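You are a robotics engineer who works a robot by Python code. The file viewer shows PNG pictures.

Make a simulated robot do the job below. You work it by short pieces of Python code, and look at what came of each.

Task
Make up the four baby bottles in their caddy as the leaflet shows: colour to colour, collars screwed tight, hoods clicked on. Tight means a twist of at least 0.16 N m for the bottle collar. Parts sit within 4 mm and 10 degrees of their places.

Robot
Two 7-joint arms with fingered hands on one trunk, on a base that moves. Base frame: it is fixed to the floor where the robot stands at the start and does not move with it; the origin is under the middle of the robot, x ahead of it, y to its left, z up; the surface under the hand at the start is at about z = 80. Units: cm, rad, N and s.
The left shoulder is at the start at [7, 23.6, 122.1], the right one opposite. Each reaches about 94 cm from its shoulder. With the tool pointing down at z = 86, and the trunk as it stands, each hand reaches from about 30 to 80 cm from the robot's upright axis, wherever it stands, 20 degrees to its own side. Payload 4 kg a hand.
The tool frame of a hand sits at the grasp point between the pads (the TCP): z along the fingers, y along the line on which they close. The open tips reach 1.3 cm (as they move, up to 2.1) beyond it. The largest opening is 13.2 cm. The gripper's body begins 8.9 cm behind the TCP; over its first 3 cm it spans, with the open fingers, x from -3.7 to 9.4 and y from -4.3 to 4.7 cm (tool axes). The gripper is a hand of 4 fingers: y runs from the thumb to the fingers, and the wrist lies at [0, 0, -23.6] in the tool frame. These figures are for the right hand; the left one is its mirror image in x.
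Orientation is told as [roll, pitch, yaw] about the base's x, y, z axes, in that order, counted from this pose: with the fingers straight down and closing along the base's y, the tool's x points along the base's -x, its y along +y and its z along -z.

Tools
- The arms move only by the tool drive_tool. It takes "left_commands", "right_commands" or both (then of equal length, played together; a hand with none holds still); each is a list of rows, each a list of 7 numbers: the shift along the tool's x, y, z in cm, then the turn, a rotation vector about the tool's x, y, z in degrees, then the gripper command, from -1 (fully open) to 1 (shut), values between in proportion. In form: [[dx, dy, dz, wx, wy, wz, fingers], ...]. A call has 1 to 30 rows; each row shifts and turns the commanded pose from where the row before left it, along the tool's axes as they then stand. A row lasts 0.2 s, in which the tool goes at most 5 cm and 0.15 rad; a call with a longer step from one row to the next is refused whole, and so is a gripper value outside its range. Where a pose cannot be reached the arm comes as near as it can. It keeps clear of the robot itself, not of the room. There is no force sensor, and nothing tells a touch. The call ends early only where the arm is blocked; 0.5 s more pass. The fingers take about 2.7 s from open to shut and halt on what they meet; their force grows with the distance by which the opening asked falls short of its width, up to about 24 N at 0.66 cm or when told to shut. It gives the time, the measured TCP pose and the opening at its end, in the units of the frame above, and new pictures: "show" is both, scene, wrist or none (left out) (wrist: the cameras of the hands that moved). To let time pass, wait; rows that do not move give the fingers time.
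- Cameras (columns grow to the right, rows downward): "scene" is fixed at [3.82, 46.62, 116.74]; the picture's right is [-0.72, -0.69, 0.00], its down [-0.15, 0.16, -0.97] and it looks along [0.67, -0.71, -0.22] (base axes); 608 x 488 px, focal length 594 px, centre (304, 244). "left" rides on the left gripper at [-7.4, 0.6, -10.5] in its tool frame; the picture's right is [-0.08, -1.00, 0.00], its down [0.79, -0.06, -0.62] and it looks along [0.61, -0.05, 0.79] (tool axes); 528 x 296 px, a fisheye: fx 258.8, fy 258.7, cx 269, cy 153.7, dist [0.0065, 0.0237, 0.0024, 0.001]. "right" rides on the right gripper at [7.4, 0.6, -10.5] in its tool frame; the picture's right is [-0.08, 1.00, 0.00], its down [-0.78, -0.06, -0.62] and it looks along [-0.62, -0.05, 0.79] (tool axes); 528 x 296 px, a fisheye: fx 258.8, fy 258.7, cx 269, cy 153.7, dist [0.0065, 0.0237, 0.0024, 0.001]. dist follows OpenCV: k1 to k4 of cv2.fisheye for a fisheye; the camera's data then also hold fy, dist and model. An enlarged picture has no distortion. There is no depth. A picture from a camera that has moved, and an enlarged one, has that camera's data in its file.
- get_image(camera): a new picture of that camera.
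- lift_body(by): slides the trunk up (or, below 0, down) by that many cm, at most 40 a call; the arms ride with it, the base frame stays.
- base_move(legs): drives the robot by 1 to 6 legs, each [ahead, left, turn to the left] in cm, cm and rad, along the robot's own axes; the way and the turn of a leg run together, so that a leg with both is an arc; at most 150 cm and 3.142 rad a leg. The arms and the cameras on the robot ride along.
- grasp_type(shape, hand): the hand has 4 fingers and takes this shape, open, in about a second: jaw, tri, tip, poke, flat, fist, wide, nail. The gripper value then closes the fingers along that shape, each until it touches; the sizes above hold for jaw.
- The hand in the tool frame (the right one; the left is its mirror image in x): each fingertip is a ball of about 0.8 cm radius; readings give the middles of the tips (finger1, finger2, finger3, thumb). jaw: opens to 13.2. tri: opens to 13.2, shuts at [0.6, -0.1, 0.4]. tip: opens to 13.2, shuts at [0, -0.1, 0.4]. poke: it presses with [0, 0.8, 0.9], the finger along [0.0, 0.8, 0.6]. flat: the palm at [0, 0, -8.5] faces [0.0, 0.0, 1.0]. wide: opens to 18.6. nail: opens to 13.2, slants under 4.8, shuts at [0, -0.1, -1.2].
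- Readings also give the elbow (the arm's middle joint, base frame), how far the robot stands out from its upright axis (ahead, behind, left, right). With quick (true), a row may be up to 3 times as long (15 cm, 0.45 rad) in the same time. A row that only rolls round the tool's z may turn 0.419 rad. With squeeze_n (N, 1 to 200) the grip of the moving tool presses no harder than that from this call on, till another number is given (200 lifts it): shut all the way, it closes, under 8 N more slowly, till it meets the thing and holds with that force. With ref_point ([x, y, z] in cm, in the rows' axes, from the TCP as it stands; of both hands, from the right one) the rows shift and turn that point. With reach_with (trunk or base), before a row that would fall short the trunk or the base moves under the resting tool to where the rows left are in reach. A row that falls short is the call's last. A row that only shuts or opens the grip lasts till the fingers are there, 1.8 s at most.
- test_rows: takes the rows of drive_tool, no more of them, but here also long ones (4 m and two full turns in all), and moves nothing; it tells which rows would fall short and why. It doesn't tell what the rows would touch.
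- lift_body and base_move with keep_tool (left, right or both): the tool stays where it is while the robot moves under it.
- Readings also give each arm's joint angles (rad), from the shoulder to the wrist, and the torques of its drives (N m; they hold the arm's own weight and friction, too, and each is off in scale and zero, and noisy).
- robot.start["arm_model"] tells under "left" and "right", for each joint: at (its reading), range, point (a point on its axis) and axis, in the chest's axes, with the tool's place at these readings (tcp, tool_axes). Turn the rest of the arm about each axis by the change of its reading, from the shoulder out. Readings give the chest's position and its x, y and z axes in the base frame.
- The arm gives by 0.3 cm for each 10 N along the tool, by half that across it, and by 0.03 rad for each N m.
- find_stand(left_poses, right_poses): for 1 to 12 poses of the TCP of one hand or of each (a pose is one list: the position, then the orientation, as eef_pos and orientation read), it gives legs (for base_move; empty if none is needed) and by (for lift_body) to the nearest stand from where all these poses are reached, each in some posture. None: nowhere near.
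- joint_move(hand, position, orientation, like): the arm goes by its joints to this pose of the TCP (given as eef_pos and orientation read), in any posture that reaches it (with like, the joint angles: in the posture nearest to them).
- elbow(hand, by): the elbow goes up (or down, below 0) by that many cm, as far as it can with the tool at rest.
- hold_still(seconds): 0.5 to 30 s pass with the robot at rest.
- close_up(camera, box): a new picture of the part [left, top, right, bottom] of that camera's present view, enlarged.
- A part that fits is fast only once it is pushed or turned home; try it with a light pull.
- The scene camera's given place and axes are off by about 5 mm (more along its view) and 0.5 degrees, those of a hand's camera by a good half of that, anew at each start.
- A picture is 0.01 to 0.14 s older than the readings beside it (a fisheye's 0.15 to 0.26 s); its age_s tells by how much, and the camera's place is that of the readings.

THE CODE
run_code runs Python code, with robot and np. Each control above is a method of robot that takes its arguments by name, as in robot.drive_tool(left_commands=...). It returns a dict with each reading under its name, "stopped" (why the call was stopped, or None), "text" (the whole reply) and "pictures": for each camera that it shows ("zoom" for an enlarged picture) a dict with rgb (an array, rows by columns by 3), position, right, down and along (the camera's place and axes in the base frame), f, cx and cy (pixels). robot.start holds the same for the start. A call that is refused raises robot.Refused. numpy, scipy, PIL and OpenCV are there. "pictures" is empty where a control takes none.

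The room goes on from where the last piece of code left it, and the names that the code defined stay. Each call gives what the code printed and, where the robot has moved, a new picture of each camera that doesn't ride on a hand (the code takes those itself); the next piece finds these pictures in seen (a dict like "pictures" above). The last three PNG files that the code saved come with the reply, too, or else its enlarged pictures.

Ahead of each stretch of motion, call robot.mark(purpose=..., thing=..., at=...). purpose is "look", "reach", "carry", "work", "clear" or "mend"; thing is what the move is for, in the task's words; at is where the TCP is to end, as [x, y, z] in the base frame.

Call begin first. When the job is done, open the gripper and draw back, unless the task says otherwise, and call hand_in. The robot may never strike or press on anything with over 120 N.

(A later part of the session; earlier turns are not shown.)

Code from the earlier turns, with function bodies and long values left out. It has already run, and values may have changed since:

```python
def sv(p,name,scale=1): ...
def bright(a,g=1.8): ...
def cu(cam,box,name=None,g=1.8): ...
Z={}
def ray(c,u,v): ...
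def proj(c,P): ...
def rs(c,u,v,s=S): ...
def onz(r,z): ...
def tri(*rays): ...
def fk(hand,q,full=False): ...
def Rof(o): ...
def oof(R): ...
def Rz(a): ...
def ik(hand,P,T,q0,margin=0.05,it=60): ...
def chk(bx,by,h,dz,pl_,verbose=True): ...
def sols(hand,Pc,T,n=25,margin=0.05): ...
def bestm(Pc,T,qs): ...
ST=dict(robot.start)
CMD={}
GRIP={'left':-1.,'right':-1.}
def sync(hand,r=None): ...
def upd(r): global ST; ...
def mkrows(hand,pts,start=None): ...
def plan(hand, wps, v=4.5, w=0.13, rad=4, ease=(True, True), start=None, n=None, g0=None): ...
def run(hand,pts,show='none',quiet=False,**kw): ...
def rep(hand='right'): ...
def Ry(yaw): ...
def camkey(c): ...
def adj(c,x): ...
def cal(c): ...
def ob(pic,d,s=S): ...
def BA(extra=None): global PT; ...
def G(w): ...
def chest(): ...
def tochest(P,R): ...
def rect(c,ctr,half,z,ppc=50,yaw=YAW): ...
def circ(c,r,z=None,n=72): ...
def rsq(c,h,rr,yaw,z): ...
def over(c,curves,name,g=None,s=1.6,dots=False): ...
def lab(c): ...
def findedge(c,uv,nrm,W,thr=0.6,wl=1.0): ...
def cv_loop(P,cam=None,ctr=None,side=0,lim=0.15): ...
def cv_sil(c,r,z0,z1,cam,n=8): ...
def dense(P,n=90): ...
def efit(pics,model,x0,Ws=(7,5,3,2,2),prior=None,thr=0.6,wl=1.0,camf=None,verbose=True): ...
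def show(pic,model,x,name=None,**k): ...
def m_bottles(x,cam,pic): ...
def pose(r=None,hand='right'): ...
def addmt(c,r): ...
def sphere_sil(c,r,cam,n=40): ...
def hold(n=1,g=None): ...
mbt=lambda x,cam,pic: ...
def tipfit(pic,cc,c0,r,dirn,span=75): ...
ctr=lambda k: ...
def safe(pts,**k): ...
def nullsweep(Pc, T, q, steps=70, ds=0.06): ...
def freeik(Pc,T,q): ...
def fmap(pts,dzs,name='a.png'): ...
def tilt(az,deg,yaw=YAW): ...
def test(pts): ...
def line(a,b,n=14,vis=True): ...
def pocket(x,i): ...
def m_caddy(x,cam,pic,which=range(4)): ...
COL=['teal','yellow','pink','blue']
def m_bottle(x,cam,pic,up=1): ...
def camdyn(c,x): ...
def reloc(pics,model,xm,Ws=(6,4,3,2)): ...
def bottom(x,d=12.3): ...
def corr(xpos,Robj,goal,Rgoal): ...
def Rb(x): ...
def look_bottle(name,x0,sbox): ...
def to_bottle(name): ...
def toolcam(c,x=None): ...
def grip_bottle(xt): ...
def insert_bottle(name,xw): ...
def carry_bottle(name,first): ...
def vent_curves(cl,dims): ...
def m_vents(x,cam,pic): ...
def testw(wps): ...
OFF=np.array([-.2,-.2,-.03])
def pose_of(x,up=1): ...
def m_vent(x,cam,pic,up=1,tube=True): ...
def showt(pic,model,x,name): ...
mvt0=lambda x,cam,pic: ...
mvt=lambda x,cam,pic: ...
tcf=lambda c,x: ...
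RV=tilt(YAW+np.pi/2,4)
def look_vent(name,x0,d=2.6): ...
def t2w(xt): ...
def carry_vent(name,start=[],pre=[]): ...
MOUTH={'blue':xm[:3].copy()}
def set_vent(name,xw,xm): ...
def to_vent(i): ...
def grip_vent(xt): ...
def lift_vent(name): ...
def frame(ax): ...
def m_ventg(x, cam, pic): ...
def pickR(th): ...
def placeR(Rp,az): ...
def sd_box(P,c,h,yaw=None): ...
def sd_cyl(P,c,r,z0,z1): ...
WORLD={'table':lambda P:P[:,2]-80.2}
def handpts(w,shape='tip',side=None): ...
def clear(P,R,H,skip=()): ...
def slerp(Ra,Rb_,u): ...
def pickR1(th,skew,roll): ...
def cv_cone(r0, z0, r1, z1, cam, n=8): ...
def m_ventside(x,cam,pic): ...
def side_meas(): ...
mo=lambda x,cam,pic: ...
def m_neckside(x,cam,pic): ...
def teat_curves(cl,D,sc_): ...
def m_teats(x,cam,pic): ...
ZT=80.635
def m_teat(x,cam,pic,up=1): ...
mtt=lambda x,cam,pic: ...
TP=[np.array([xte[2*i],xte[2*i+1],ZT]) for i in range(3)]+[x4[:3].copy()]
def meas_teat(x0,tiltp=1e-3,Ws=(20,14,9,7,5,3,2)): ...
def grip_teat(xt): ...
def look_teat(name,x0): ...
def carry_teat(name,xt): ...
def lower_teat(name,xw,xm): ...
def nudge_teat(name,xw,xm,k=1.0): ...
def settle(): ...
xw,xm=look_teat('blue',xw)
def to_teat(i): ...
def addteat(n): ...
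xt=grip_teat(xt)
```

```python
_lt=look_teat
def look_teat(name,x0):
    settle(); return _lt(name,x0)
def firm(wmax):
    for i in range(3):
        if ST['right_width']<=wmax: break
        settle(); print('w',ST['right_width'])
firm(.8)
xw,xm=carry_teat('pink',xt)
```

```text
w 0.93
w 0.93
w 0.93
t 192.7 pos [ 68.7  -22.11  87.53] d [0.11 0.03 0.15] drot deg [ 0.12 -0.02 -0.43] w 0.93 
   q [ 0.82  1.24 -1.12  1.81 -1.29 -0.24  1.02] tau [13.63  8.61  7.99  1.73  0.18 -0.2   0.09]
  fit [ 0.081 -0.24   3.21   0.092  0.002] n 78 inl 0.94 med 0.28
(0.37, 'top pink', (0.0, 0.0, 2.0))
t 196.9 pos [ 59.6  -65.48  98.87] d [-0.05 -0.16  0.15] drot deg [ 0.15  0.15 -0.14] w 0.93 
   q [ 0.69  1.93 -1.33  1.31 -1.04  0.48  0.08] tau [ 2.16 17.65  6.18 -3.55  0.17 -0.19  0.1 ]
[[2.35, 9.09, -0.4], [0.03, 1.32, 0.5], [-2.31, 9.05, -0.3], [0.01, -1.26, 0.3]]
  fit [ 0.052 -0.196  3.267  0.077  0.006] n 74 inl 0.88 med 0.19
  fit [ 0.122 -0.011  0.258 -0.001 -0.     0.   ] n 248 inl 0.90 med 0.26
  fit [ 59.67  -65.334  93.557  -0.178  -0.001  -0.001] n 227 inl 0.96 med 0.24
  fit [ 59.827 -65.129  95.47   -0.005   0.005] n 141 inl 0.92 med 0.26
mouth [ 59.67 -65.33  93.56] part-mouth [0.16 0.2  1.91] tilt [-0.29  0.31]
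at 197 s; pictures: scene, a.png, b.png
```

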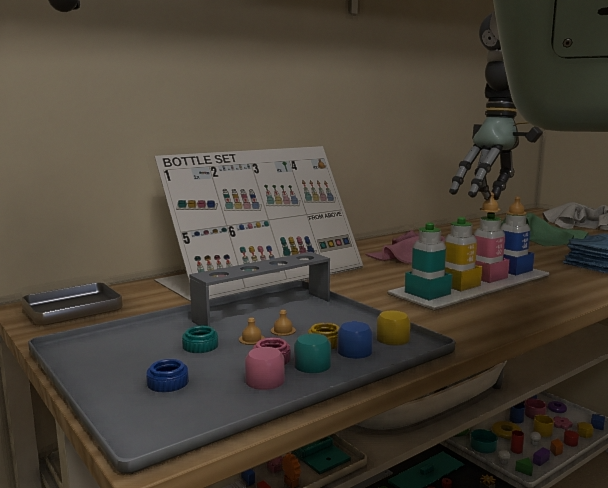

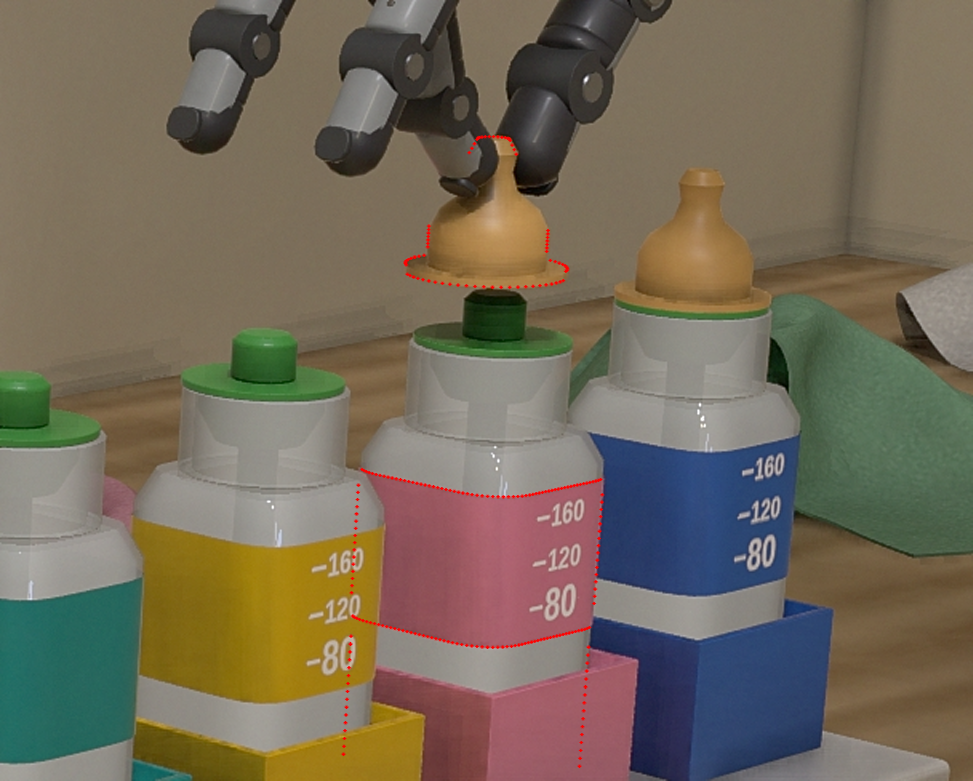

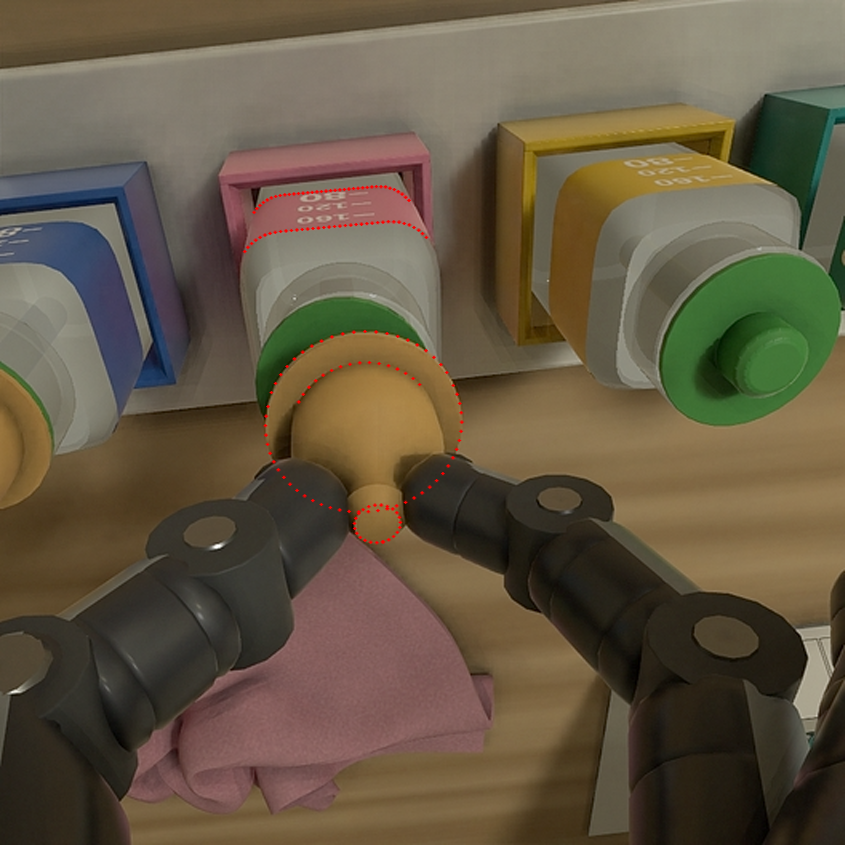

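```python
def place_teat(name,xw,xm):
    xw,xm=lower_teat(name,xw,xm)
    if np.linalg.norm(xw[:2]-xm[:2])>.11 and xw[2]-xm[2]<.4: xw,xm=nudge_teat(name,xw,xm)
    MOUTH[name]=xm[:3].copy(); return xw,xm
xw,xm=place_teat('pink',xw,xm)
```

```text
t 198.4 pos [ 59.59 -65.5   97.23] d [0.09 0.03 0.18] drot deg [ 0.15  0.15 -0.14] w 0.93 
   q [ 0.7   1.9  -1.37  1.29 -0.99  0.48  0.09] tau [ 2.45 17.29  5.43 -2.9   0.2  -0.29  0.09]
  fit [ 0.133  0.027  0.181 -0.001 -0.     0.001] n 253 inl 0.90 med 0.26
  fit [ 59.616 -65.32   93.568  -0.18    0.     -0.003] n 230 inl 0.97 med 0.24
  fit [ 59.684 -65.276  93.804  -0.001  -0.004] n 145 inl 0.92 med 0.27
mouth [ 59.62 -65.32  93.57] part-mouth [0.07 0.04 0.24] tilt [-0.03 -0.25]
at 199 s; pictures: scene, a.png, b.png
```

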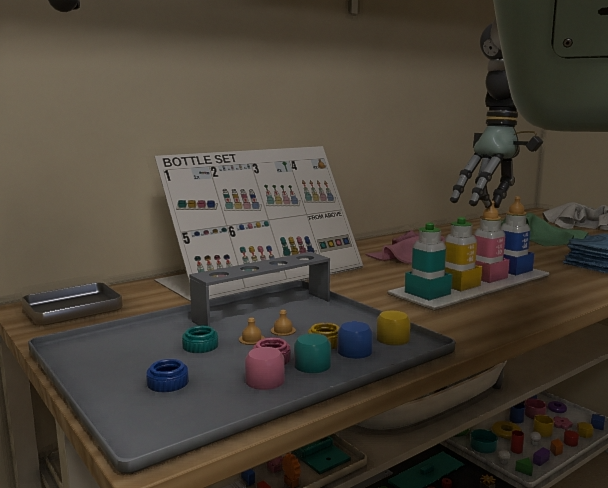

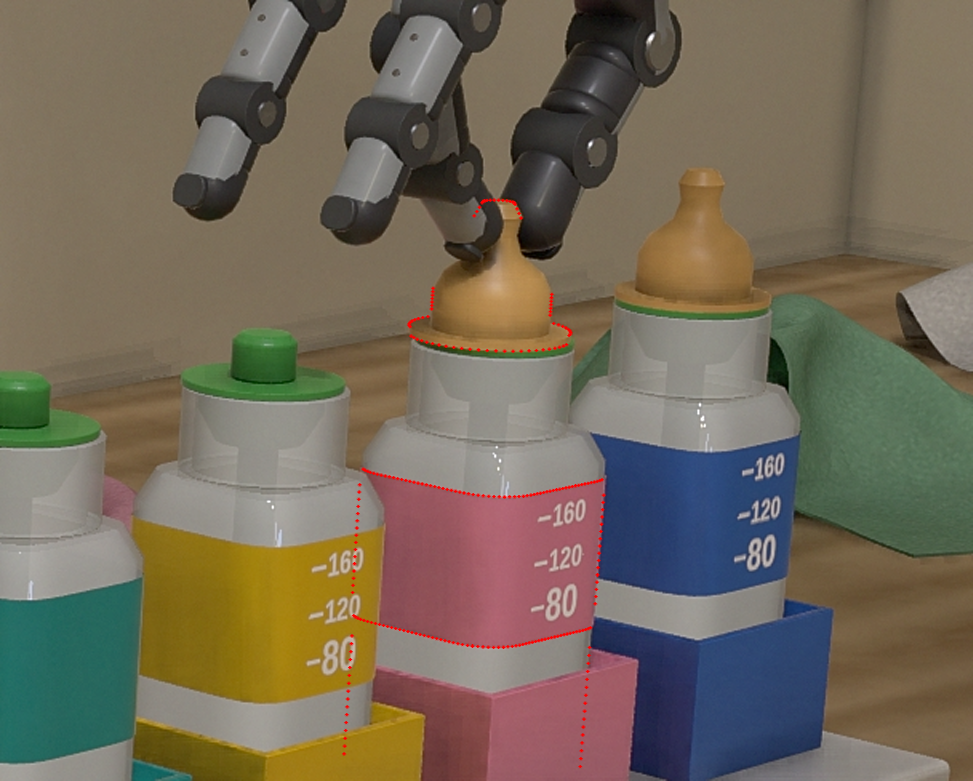

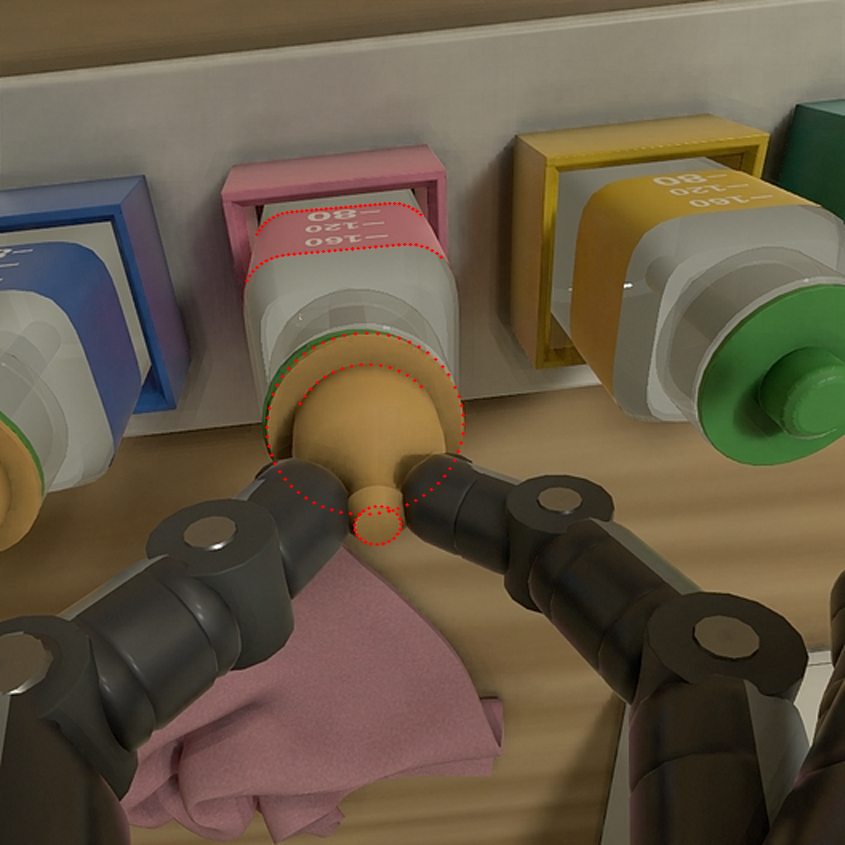

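```python
xt=to_teat(1); addteat('pink')
assert abs(xt[0])<.5
xt=grip_teat(xt)
assert abs(xt[0])<.22 and ST['right_width']<1.0 and 3.0<xt[2]<3.45
xw,xm=carry_teat('yellow',xt)
```

```text
(1.99, 'teat1', (-2.0, 8.0, 0.0))
t 204.6 pos [ 69.56 -16.26  86.19] d [ 0.09 -0.12  0.18] drot deg [ 0.15  0.15 -0.2 ] w 2.17 
   q [ 0.94  1.09 -1.25  1.74 -1.3  -0.29  1.1 ] tau [15.21  6.79  8.16  2.84  0.41 -0.24  0.08]
  fit [-0.005 -0.423  5.397  0.07  -0.   ] n 83 inl 0.94 med 0.31
[ 69.47 -16.19  80.59] [ 69.67 -15.94  80.64]
t 207.0 pos [ 69.7  -16.21  84.01] d [ 0.22 -0.05  0.13] drot deg [ 0.15  0.15 -0.2 ] w 0.79 
   q [ 0.9   1.07 -1.26  1.7  -1.25 -0.3   1.06] tau [15.37  6.8   7.87  2.69  0.27 -0.29  0.08]
[[2.32, 9.17, -0.34], [0.06, 1.05, 0.43], [-2.32, 9.21, -0.34], [0.01, -1.38, 0.41]]
  fit [ 0.113 -0.296  3.245  0.08   0.011] n 68 inl 0.78 med 0.32
t 208.3 pos [ 69.56 -16.21  87.52] d [ 0.08 -0.05  0.14] drot deg [ 0.21  0.14 -0.25] w 0.77 
   q [ 0.95  1.1  -1.23  1.76 -1.33 -0.28  1.12] tau [16.14  6.2   7.75  2.17  0.22 -0.21  0.1 ]
  fit [ 0.107 -0.247  3.211  0.075 -0.001] n 80 inl 0.86 med 0.31
(0.38, 'top yellow', (0.0, 0.0, 2.0))
t 212.4 pos [ 61.16 -56.61  98.71] d [-0.01 -0.18 -0.01] drot deg [ 0.03  0.11 -0.43] w 0.77 
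   q [ 0.97  1.93 -1.38  1.58 -1.16  0.26  0.27] tau [ 2.62 11.83  7.76 -1.7   0.2  -0.26  0.09]
[[2.43, 7.91, 0.41], [-0.02, 1.2, 0.5], [-2.31, 8.47, 0.26], [0.01, -1.33, 0.32]]
  fit [ 0.08  -0.243  3.231  0.074  0.001] n 75 inl 0.92 med 0.26
  fit [-0.019 -0.007  0.16  -0.001 -0.     0.   ] n 197 inl 0.89 med 0.25
  fit [ 61.134 -56.392  93.559  -0.17   -0.001  -0.001] n 224 inl 0.97 med 0.25
  fit [ 61.309 -56.307  95.321  -0.004   0.004] n 145 inl 0.95 med 0.28
mouth [ 61.13 -56.39  93.56] part-mouth [0.18 0.09 1.76] tilt [-0.25  0.23]
at 213 s; pictures: scene, a.png, b.png
```

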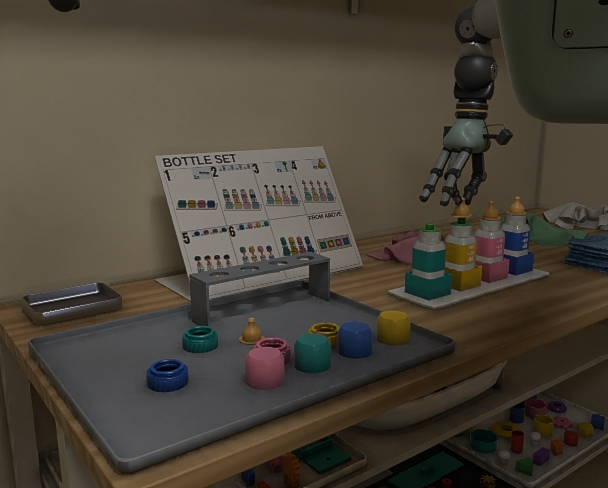

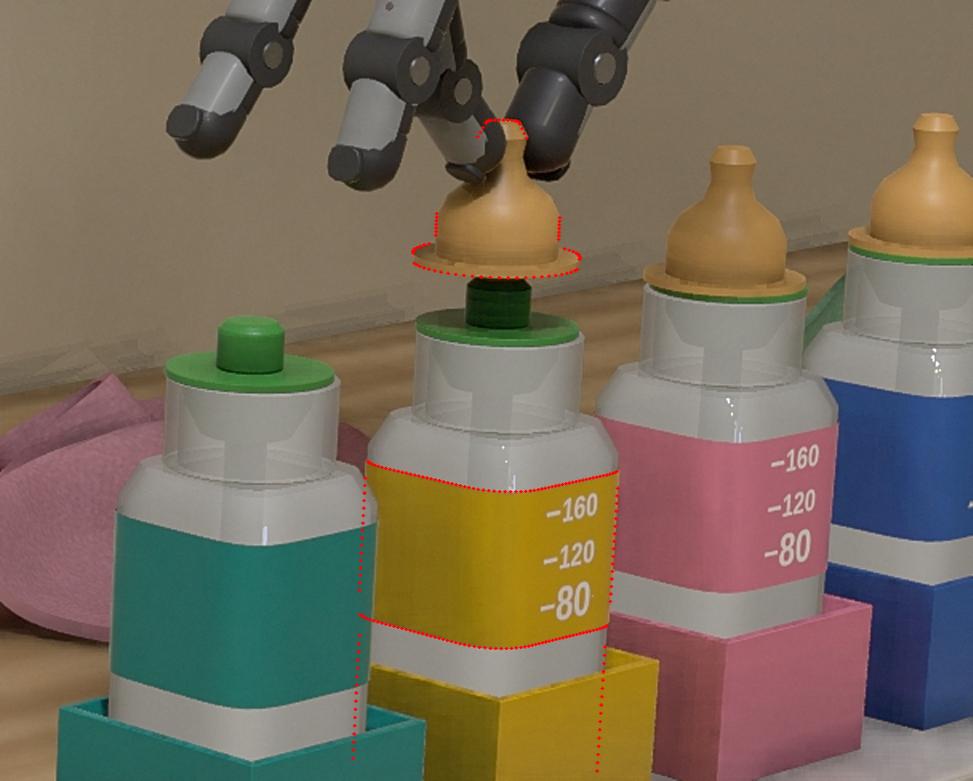

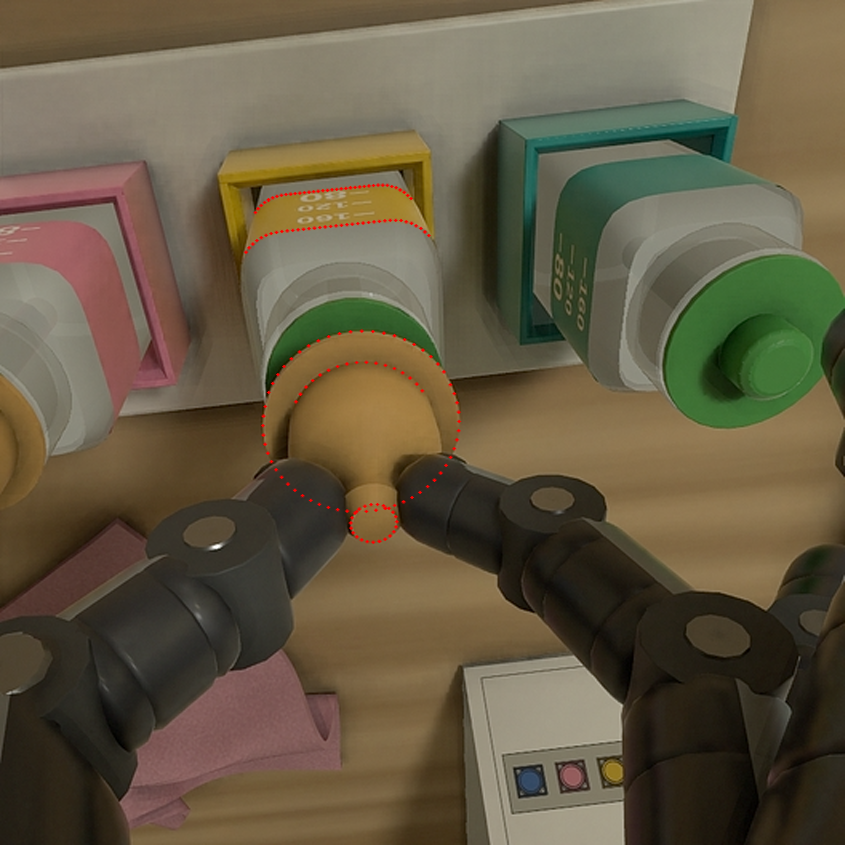

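```python
xw,xm=place_teat('yellow',xw,xm)
assert np.linalg.norm(xw[:2]-xm[:2])<.13 and xw[2]-xm[2]<.35
xt=to_teat(0); addteat('yellow')
assert abs(xt[0])<.5
xt=grip_teat(xt)
assert abs(xt[0])<.22 and ST['right_width']<1.0 and 3.0<xt[2]<3.45
xw,xm=carry_teat('teal',xt)
```

```text
t 214.0 pos [ 60.9  -56.6   97.26] d [-0.1  -0.08  0.06] drot deg [ 0.03  0.11 -0.43] w 0.77 
   q [ 0.96  1.92 -1.43  1.58 -1.11  0.26  0.28] tau [ 2.29 11.05  7.67 -2.03  0.08 -0.19  0.05]
  fit [ 0.053  0.007  0.138 -0.     0.    -0.   ] n 201 inl 0.91 med 0.25
  fit [ 61.133 -56.395  93.559  -0.17   -0.001  -0.002] n 224 inl 0.97 med 0.25
  fit [ 61.051 -56.344  93.851  -0.005   0.003] n 144 inl 0.95 med 0.25
mouth [ 61.13 -56.39  93.56] part-mouth [-0.08  0.05  0.29] tilt [-0.28  0.15]
(3.35, 'top teal', (0.0, -2.0, 0.0))
t 220.1 pos [ 70.68 -10.4   86.14] d [ 0.25 -0.18  0.13] drot deg [ 0.19  0.03 -0.14] w 2.03 
   q [ 1.16  0.95 -1.5   1.69 -1.25 -0.24  1.22] tau [17.34  3.87  7.76  2.07  0.44 -0.25  0.06]
  fit [ 0.04  -0.451  5.435  0.07  -0.   ] n 86 inl 0.94 med 0.30
[ 70.38 -10.28  80.55] [ 70.63 -10.02  80.64]
t 222.5 pos [ 70.57 -10.14  84.07] d [0.18 0.11 0.21] drot deg [ 0.19  0.03 -0.25] w 0.75 
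   q [ 1.12  0.93 -1.51  1.65 -1.21 -0.26  1.19] tau [18.19  3.65  7.71  2.32  0.33 -0.28  0.07]
[[2.32, 8.99, -0.14], [0.0, 1.05, 0.44], [-2.32, 8.98, -0.16], [0.06, -1.36, 0.28]]
  fit [-0.028 -0.32   3.192  0.1    0.008] n 71 inl 0.90 med 0.42
t 223.7 pos [ 70.65 -10.25  87.55] d [0.26 0.   0.19] drot deg [ 0.19  0.03 -0.25] w 0.75 
   q [ 1.17  0.96 -1.48  1.71 -1.29 -0.24  1.24] tau [18.21  2.96  7.96  1.92  0.22 -0.24  0.06]
  fit [-0.038 -0.32   3.184  0.101  0.004] n 79 inl 0.81 med 0.30
(0.35, 'top teal', (0.0, 0.0, 2.0))
t 227.1 pos [ 62.61 -47.61  98.64] d [ 0.02 -0.17 -0.06] drot deg [ 0.33  0.18 -0.03] w 0.75 
   q [ 1.12  1.87 -1.4   1.8  -1.25  0.13  0.49] tau [ 4.08  8.36  7.9  -0.21  0.29 -0.33  0.09]
[[2.26, 7.79, 0.4], [0.0, 1.05, 0.44], [-2.3, 8.94, -0.04], [0.06, -1.36, 0.28]]
  fit [-0.06  -0.323  3.21   0.103  0.011] n 79 inl 0.90 med 0.26
  fit [ 0.087  0.049  0.154 -0.001  0.001  0.001] n 260 inl 0.91 med 0.23
  fit [ 62.688 -47.519  93.554  -0.165   0.     -0.002] n 240 inl 0.96 med 0.24
  fit [ 62.875 -47.428  95.365  -0.025   0.017] n 145 inl 0.94 med 0.34
mouth [ 62.69 -47.52  93.55] part-mouth [0.19 0.09 1.81] tilt [-1.42  0.97]
at 228 s; pictures: scene, a.png, b.png
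```

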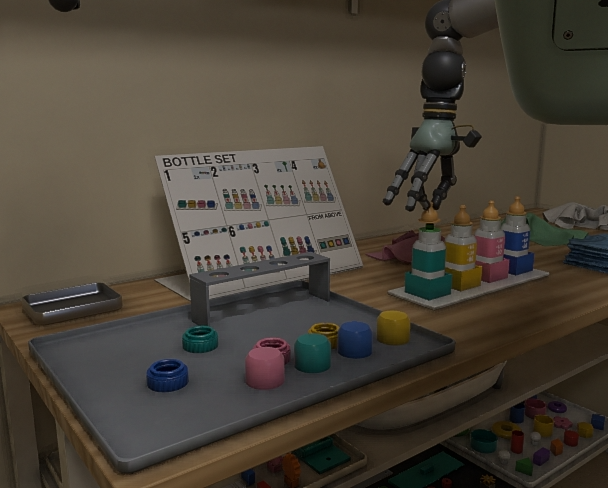

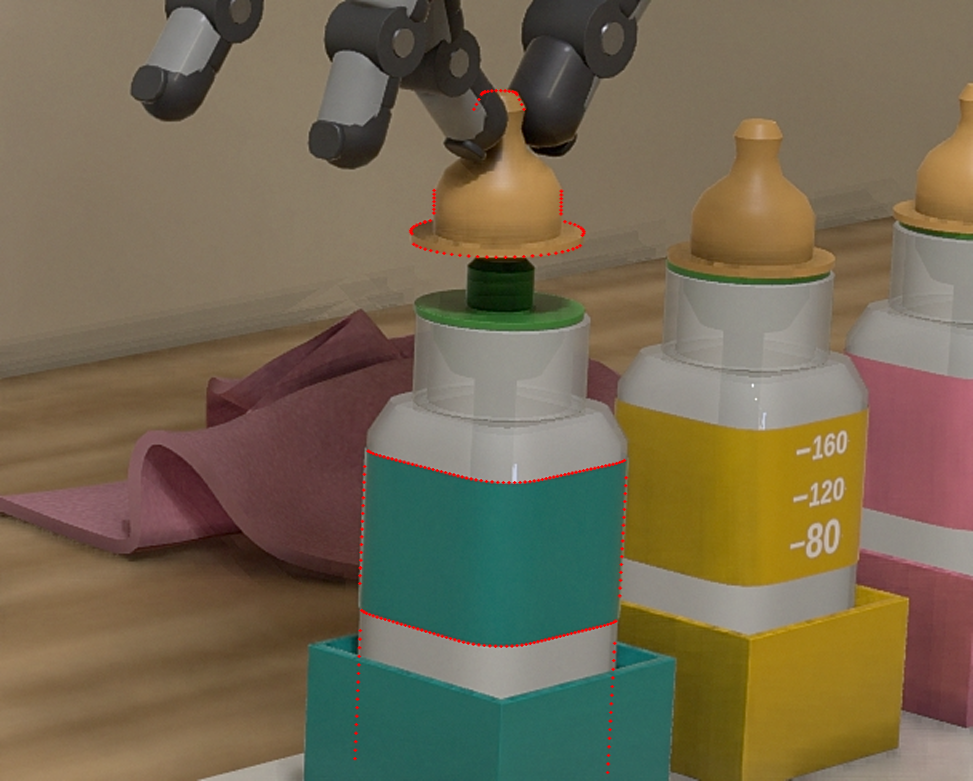

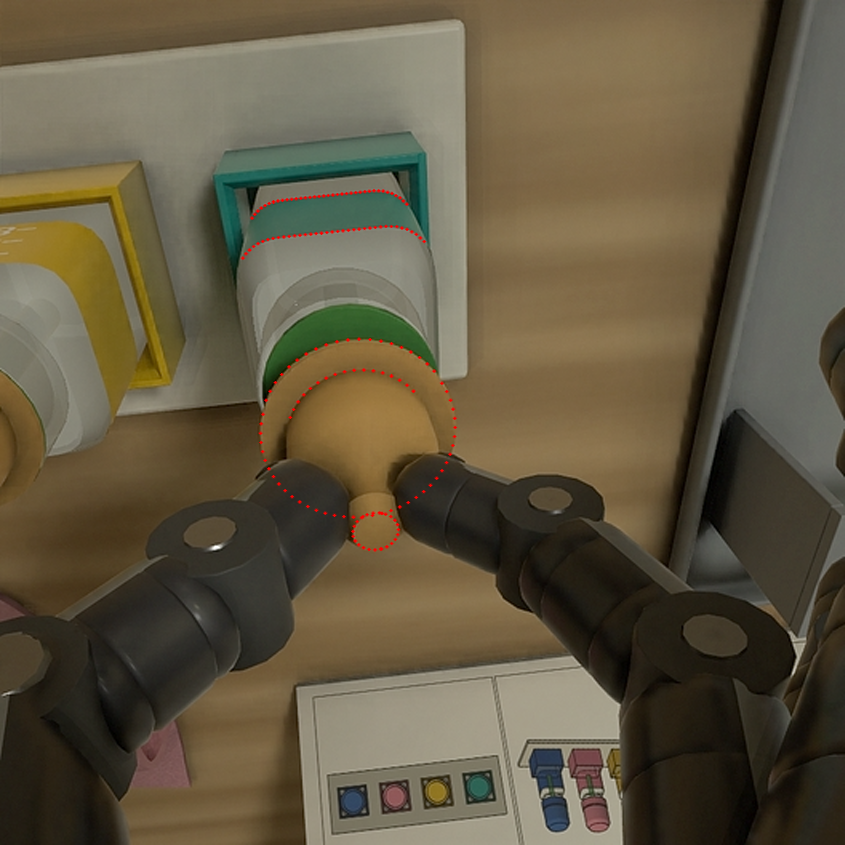

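```python
xw,xm=place_teat('teal',xw,xm); addteat('teal')
Z['s_k1']=cu('scene',[135,315,235,395]); Z['s_k2']=cu('scene',[235,315,335,395]); Z['s_k3']=cu('scene',[300,295,420,391])
def collar_curves(cl,D,sc_):
    ro,hw,rr,ri,h=D; o=np.zeros(3)   # origin: underside
    cs=[cv_loop(circ(o,ri,h,n=60),cl,side=1,lim=.1 if sc_ else -2),cv_loop(circ(o,rr,h,n=70),cl,side=-1,lim=.2),cv_loop(circ(o,ro,0,n=80),cl,side=1,lim=.35)]
    if sc_: cs+=cv_sil(o,ro,.3,hw-.3,cl,9)
    else: cs+=[cv_loop(circ(o,ro-.05,hw,n=80),cl,side=-1,lim=.2)]
    return cs
def m_collars(x,cam,pic):
    cs=[]
    for i in range(4):
        c=np.array([x[2*i],x[2*i+1],ZT]); cs+=[(P+c,T,m_) for P,T,m_ in collar_curves(cam-c,x[8:],camkey(pic)=='scene')]
    return cs
xco=efit([Z[k] for k in('s_k1','s_k2','s_k3','r2_c','r2_b','r3_b2','r3_v')],m_collars,[*np.ravel([PT['C'+k][:2] for k in 'typb']),2.65,1.8,2.15,1.65,2.45],Ws=(6,4,3,2,2))
show(Z['s_k1'],m_collars,xco,'a.png'); show(Z['r2_c'],m_collars,xco,'b.png');
def hood_curves(cl,D,sc_):
    ro,hs,rt,h=D; o=np.zeros(3)
    return [cv_loop(circ(o,rt,h,n=70)),cv_loop(circ(o,ro,0,n=80),cl,side=1,lim=.3)]+cv_sil(o,ro,.2,hs-.4,cl,12)
def m_hoods(x,cam,pic):
    cs=[]
    for i in range(4):
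        c=np.array([x[2*i],x[2*i+1],ZT]); cs+=[(P+c,T,m_) for P,T,m_ in hood_curves(cam-c,x[8:],camkey(pic)=='scene')]
    return cs
h0=[PT['Hp']+(PT['Hy']-PT['Hp'])*u for u in(1/3,1,0,2/3)]
xho=efit([Z[k] for k in('s_k2','s_k3','r_tray','r0_yh','r2_c')],m_hoods,[*np.ravel([p[:2] for p in h0]),2.5,3.1,2.0,3.85],Ws=(8,6,4,3,2,2))
show(Z['s_k3'],m_hoods,xho,'c.png');
```

```text
t 228.7 pos [ 62.46 -47.71  97.09] d [ 0.06 -0.18 -0.04] drot deg [ 0.33  0.18 -0.03] w 0.75 
   q [ 1.11  1.87 -1.44  1.8  -1.2   0.13  0.5 ] tau [ 3.51  8.86  7.88 -0.21  0.27 -0.26  0.1 ]
  fit [ 0.138  0.052  0.122 -0.001  0.001  0.   ] n 257 inl 0.89 med 0.24
  fit [ 62.7   -47.536  93.543  -0.167   0.001  -0.002] n 240 inl 0.94 med 0.25
  fit [ 62.687 -47.459  93.829  -0.025   0.019] n 148 inl 0.86 med 0.28
mouth [ 62.7  -47.54  93.54] part-mouth [-0.01  0.08  0.29] tilt [-1.44  1.09]
  fit [ 74.429  -2.994  61.524 -17.133  63.001  -7.244  67.515   7.419   2.682   2.081   2.18    1.723   2.432] n 1540 inl 0.73 med 0.52
  fit [ 5.742e+01 -9.850e+00  5.502e+01 -2.570e+01  5.870e+01 -1.959e+00  5.614e+01 -1.774e+01  2.636e+00 -4.922e+10  2.109e+00  3.916e+00] n 966 inl 0.82 med 0.49
at 229 s; pictures: scene, a.png, b.png, c.png
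```

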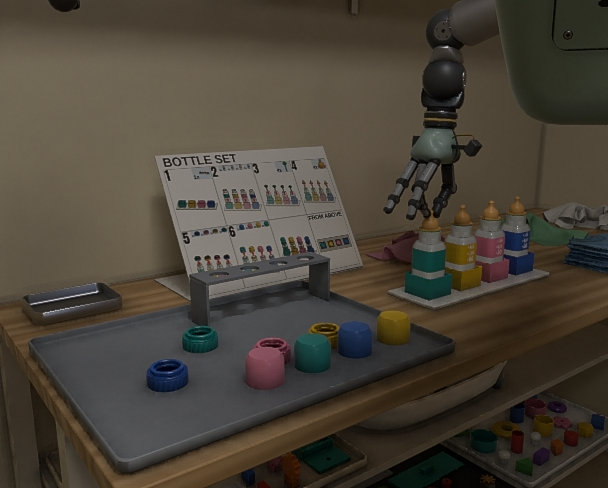

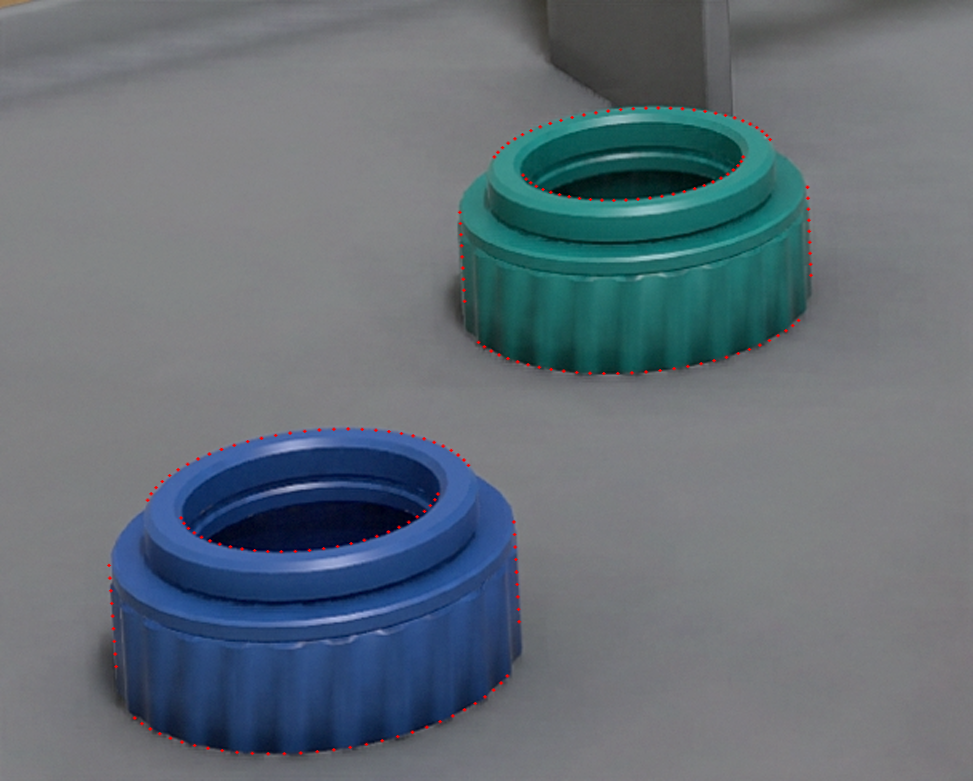

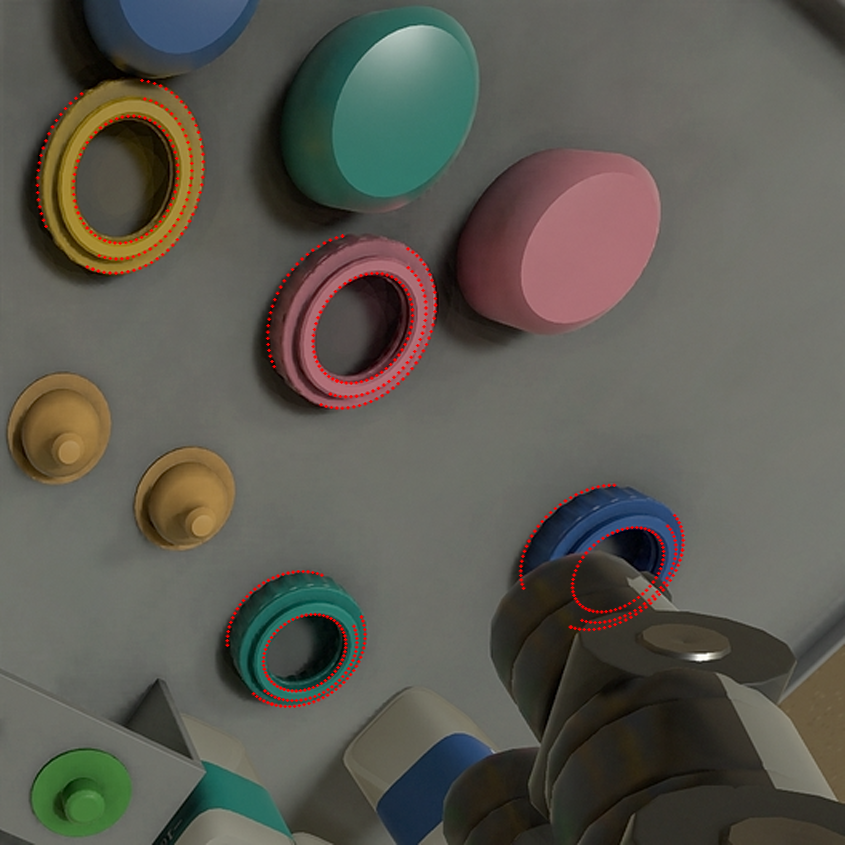

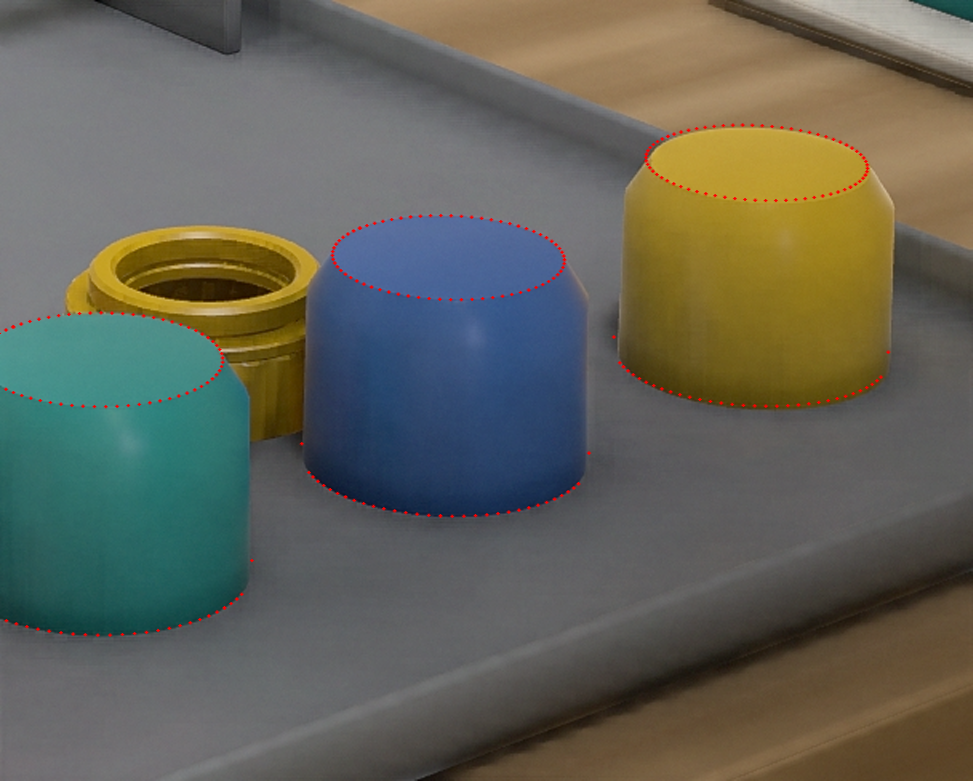

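```python
CP={n:np.array([xco[2*i],xco[2*i+1],ZT]) for i,n in enumerate(COL)}; HP={n:np.array([xho[2*i],xho[2*i+1],ZT]) for i,n in enumerate(COL)}
CD=[2.68,1.85,2.2,1.72,2.43]; HD=[2.58,3.1,2.09,3.9]
for i in(1,2,3,4): WORLD.pop('teat%d'%i)
WORLD['tray']=lambda P:sd_box(P,np.array([68,-8,80.3]),[21,25,.335])
for n in COL:
    WORLD['collar '+n]=lambda P,c=CP[n]:np.minimum(sd_cyl(P,c,2.68,ZT,ZT+1.85),sd_cyl(P,c,2.2,ZT,ZT+2.43))
    WORLD['hood '+n]=lambda P,c=HP[n]:np.minimum(sd_cyl(P,c,2.58,ZT,ZT+3.3),sd_cyl(P,c,2.2,ZT,ZT+3.9))
for n in COL:
    res_=[]
    for yw in range(-90,181,15):
        R_=Ry(np.radians(yw)); P_=CP[n]+[0,0,1.5]
        res_.append((yw,min(clear(P_,R_,handpts(w_,'jaw',sd),skip=('tray','table','collar '+n))[0][0] for w_,sd in((6.4,None),(5.3,1.7)))))
    print(n,res_)
P,R=CMD['right']; g=G(2.2); c=CP['blue']; Rc=Ry(np.radians(20))
robot.mark(purpose='clear',thing='teat',at=list(P+[0,0,3]))
run('right',[(P,R,G(1.6)),(P+[0,0,.2],R,g)],quiet=True)
pts=plan('right',[(P+[0,0,3.2],R,g),([65.5,-33,96],tilt(np.radians(70),11),G(5)),([67,-18,93],tilt(np.radians(70),6),G(9)),(c+OFF+[0,0,9],Rc,-1)],v=4.4,rad=3)
print(min(clear(p_,R_,handpts(13.2*(1-g_)/2))[0] for p_,R_,g_ in pts[1:]))
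robot.mark(purpose='reach',thing='blue collar',at=list(c+[0,0,1.5]))
r=safe(pts)
r=upd(robot.grasp_type(shape='jaw',hand='right')); GRIP['right']=-1; print(r['right_fingertips'])
s=cu('scene',[410,185,550,300],'b.png')
```

```text
teal [(-90, 1.07), (-75, 2.09), (-60, 2.99), (-45, 3.86), (-30, 3.91), (-15, 3.59), (0, 2.23), (15, 0.76), (30, -0.55), (45, -0.87), (60, 0.49), (75, 1.99), (90, 2.96), (105, 2.69), (120, 2.39), (135, 2.39), (150, 2.4), (165, 1.38), (180, 0.08)]
yellow [(-90, -2.4), (-75, -2.3), (-60, -1.51), (-45, -0.34), (-30, 0.81), (-15, -0.04), (0, -0.88), (15, -0.72), (30, -0.74), (45, -1.66), (60, -2.41), (75, -2.6), (90, -2.43), (105, -2.29), (120, -2.76), (135, -2.41), (150, -1.51), (165, -0.64), (180, 0.19)]
pink [(-90, -1.07), (-75, -1.8), (-60, -1.99), (-45, -1.36), (-30, -0.2), (-15, -0.45), (0, -1.57), (15, -2.02), (30, -1.45), (45, -1.57), (60, -2.02), (75, -1.89), (90, -2.45), (105, -1.88), (120, -2.02), (135, -2.28), (150, -2.24), (165, -1.26), (180, -0.21)]
blue [(-90, 4.64), (-75, 5.11), (-60, 4.23), (-45, 3.86), (-30, 4.09), (-15, 4.87), (0, 5.11), (15, 4.27), (30, 3.88), (45, 4.02), (60, 4.66), (75, 5.39), (90, 4.24), (105, 3.57), (120, 3.55), (135, 3.96), (150, 3.64), (165, 3.5), (180, 3.37)]
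(1.15, 'top teal', (0.0, -2.0, 0.0))
t 235.5 pos [67.59  7.13 89.9 ] d [ 0.27 -0.09  0.3 ] drot deg [ 0.22  0.08 -0.35] w 13.2 
   q [ 1.46  0.45 -1.81  1.55 -1.28 -0.09  1.13] tau [22.58 -0.12  7.95  0.94  0.18 -0.26  0.05]
[[2.31, 7.46, 0.48], [0.01, 7.46, 0.52], [-2.32, 7.5, 0.56], [0.02, -7.47, 0.42]]
at 236 s; pictures: scene, b.png
```

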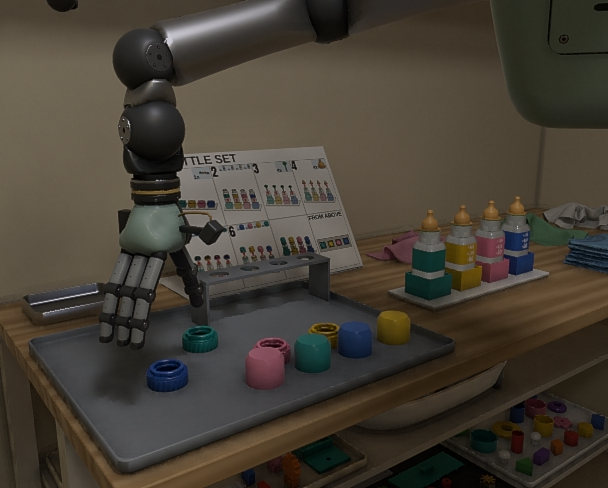

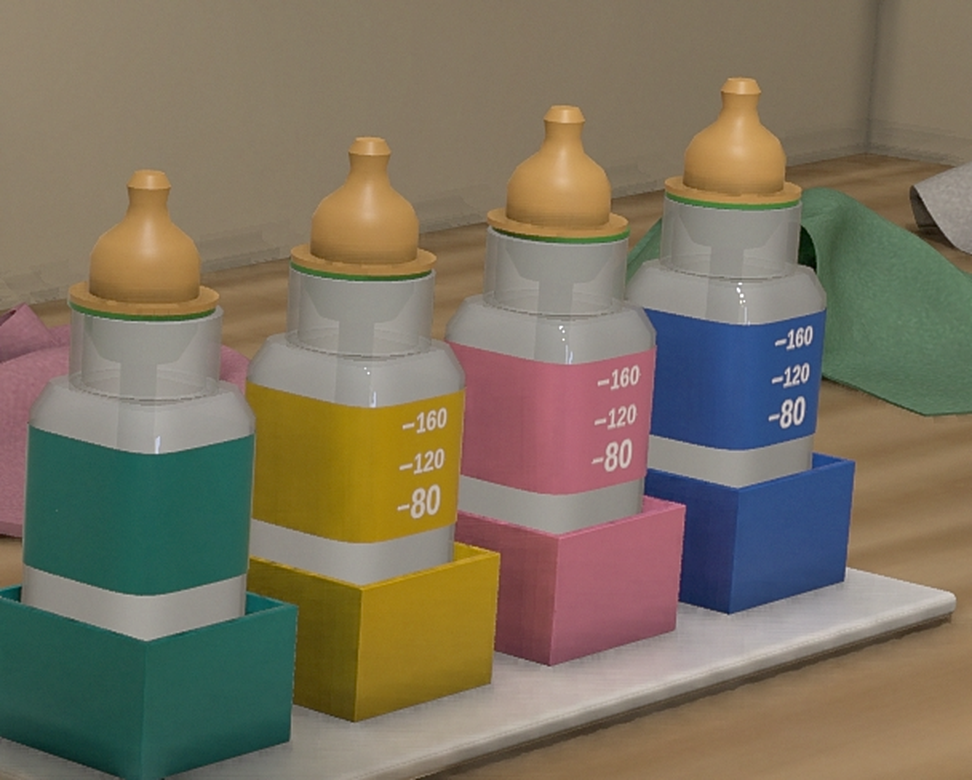

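```python
def m_collar(x,cam,pic,up=1):
    R=pose_of(x,up); cl=R.T@(cam-x[:3]); return [(x[:3]+P@R.T,T@R.T,m_) for P,T,m_ in collar_curves(cl,CD,camkey(pic)=='scene')]
mct=lambda x,cam,pic:m_collar(x,cam,pic,-1)
def meas_collar(x0,tiltp=1e-3,Ws=(16,12,9,7,5,3,2)):
    a=cu('right',[170,40,370,230]); x=efit([a],mct,x0,camf=tcf,prior=[9,9,9,tiltp,tiltp],Ws=Ws); showt(a,mct,x,'a.png'); return x
c=CP['blue']; g=G(6.5)
pts=plan('right',[(c+OFF+[-.1,0,4.4],Rc,g)],n=7)
r=run('right',pts+[pts[-1]]*3); print(r['right_fingertips'])
xt=meas_collar([0,0,4.5,0,0]); P,R=CMD['right']; print(P+R@xt[:3],c)
s=cu('scene',[105,280,245,400],'b.png')
```

```text
t 238.8 pos [67.32  7.18 85.27] d [ 0.1  -0.04  0.26] drot deg [ 0.22  0.08 -0.35] w 6.57 
   q [ 1.39  0.43 -1.84  1.48 -1.2  -0.14  1.08] tau [22.63 -0.03  7.75  0.88  0.18 -0.27  0.07]
[[2.36, 4.08, 0.53], [0.02, 4.15, 0.54], [-2.27, 4.0, 0.45], [0.0, -4.33, 0.38]]
  fit [-0.021 -0.085  4.554 -0.    -0.   ] n 156 inl 0.71 med 0.58
[67.26  7.15 80.45] [67.52  7.42 80.64]
at 239 s; pictures: scene, a.png, b.png
```

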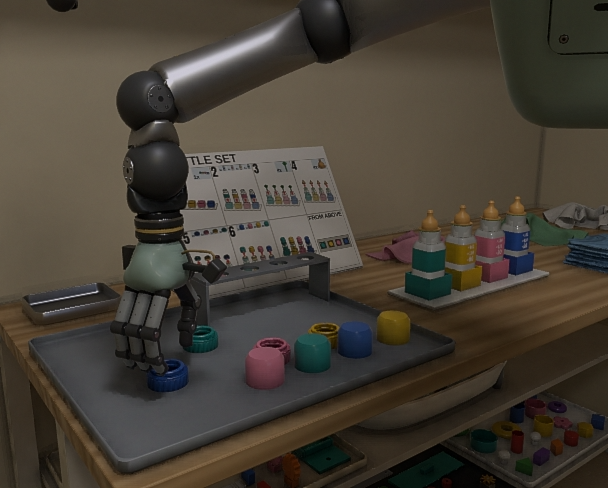

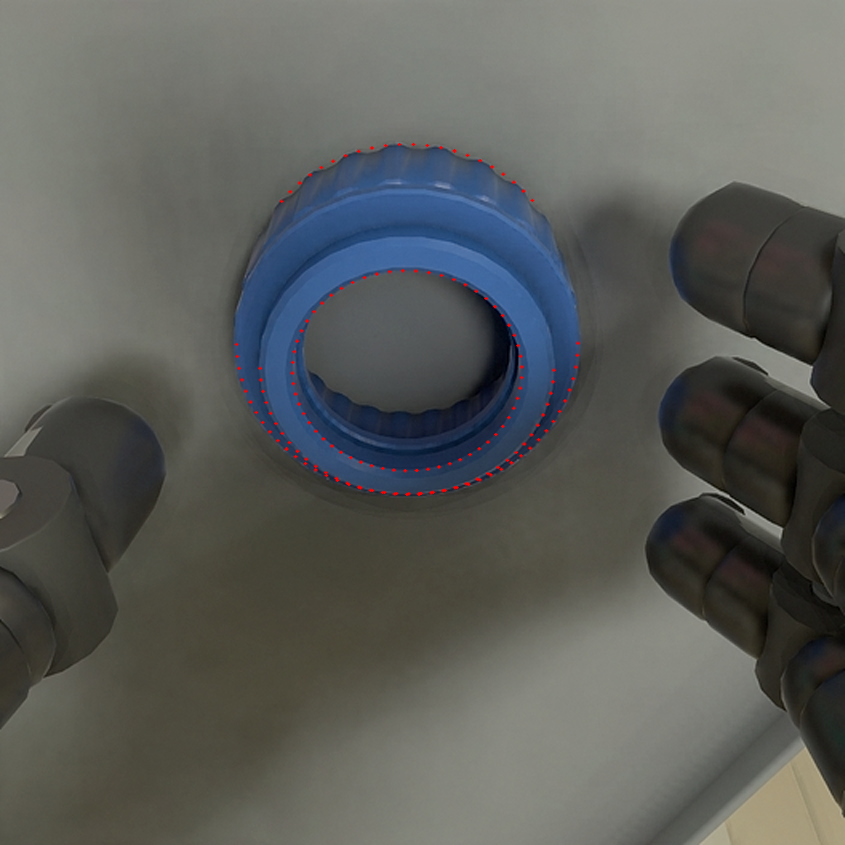

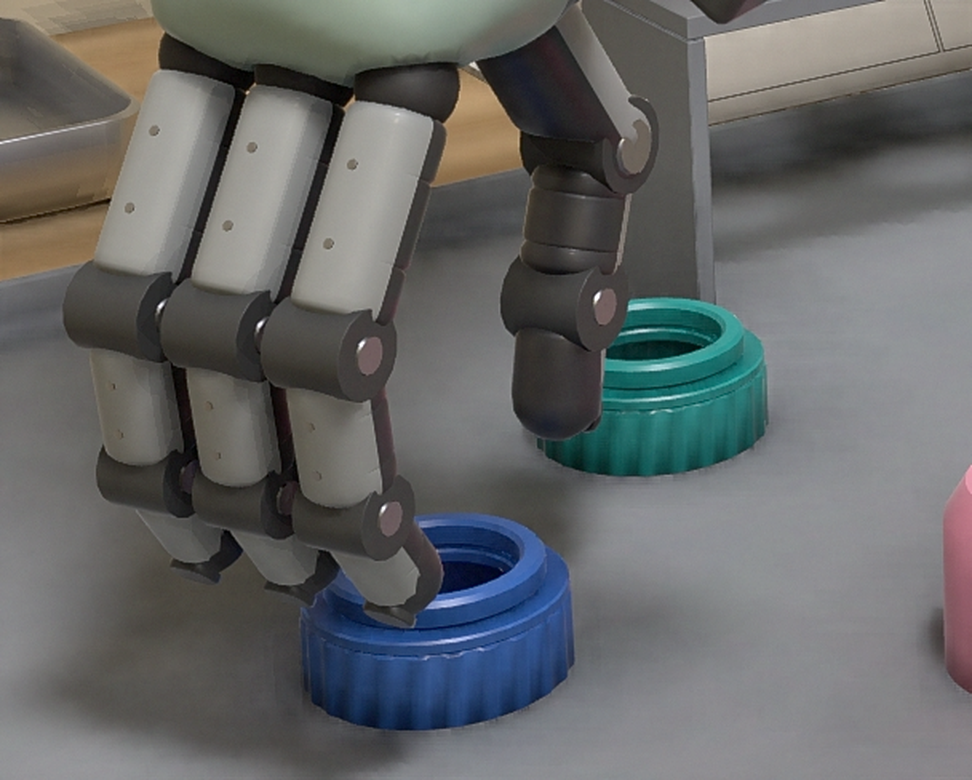

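```python
def grip_collar(xt,sq=8,zb=1.55):
    P,R=CMD['right']; tg=P+R@(xt[:3]-[0,-.03,zb]); g=GRIP['right']; Ph=np.r_[tg[:2],P[2]]
    r=run('right',[(Ph+(tg-Ph)*u,R,g) for u in(.3,.7,.95,1)]+[(tg,R,1)]*4,squeeze_n=sq); print(r['right_fingertips'])
    return meas_collar([0,-.03,zb,0,0],.05,Ws=(12,9,7,5,3,2))
xt=grip_collar(xt)
s=cu('scene',[105,300,245,420],'b.png')
```

```text
t 241.7 pos [67.55  7.03 82.28] d [ 0.3  -0.14  0.28] drot deg [ 0.22  0.08 -0.35] w 4.3 
   q [ 1.35  0.4  -1.88  1.41 -1.14 -0.14  1.05] tau [22.5   0.18  7.21  1.26  0.26 -0.31  0.01]
[[2.32, 2.16, 0.61], [0.04, 3.34, 0.51], [-2.29, 2.27, 0.55], [0.04, -3.66, 0.38]]
  fit [ 0.081 -0.206  1.61   0.005 -0.002] n 136 inl 0.81 med 0.44
at 242 s; pictures: scene, a.png, b.png
```

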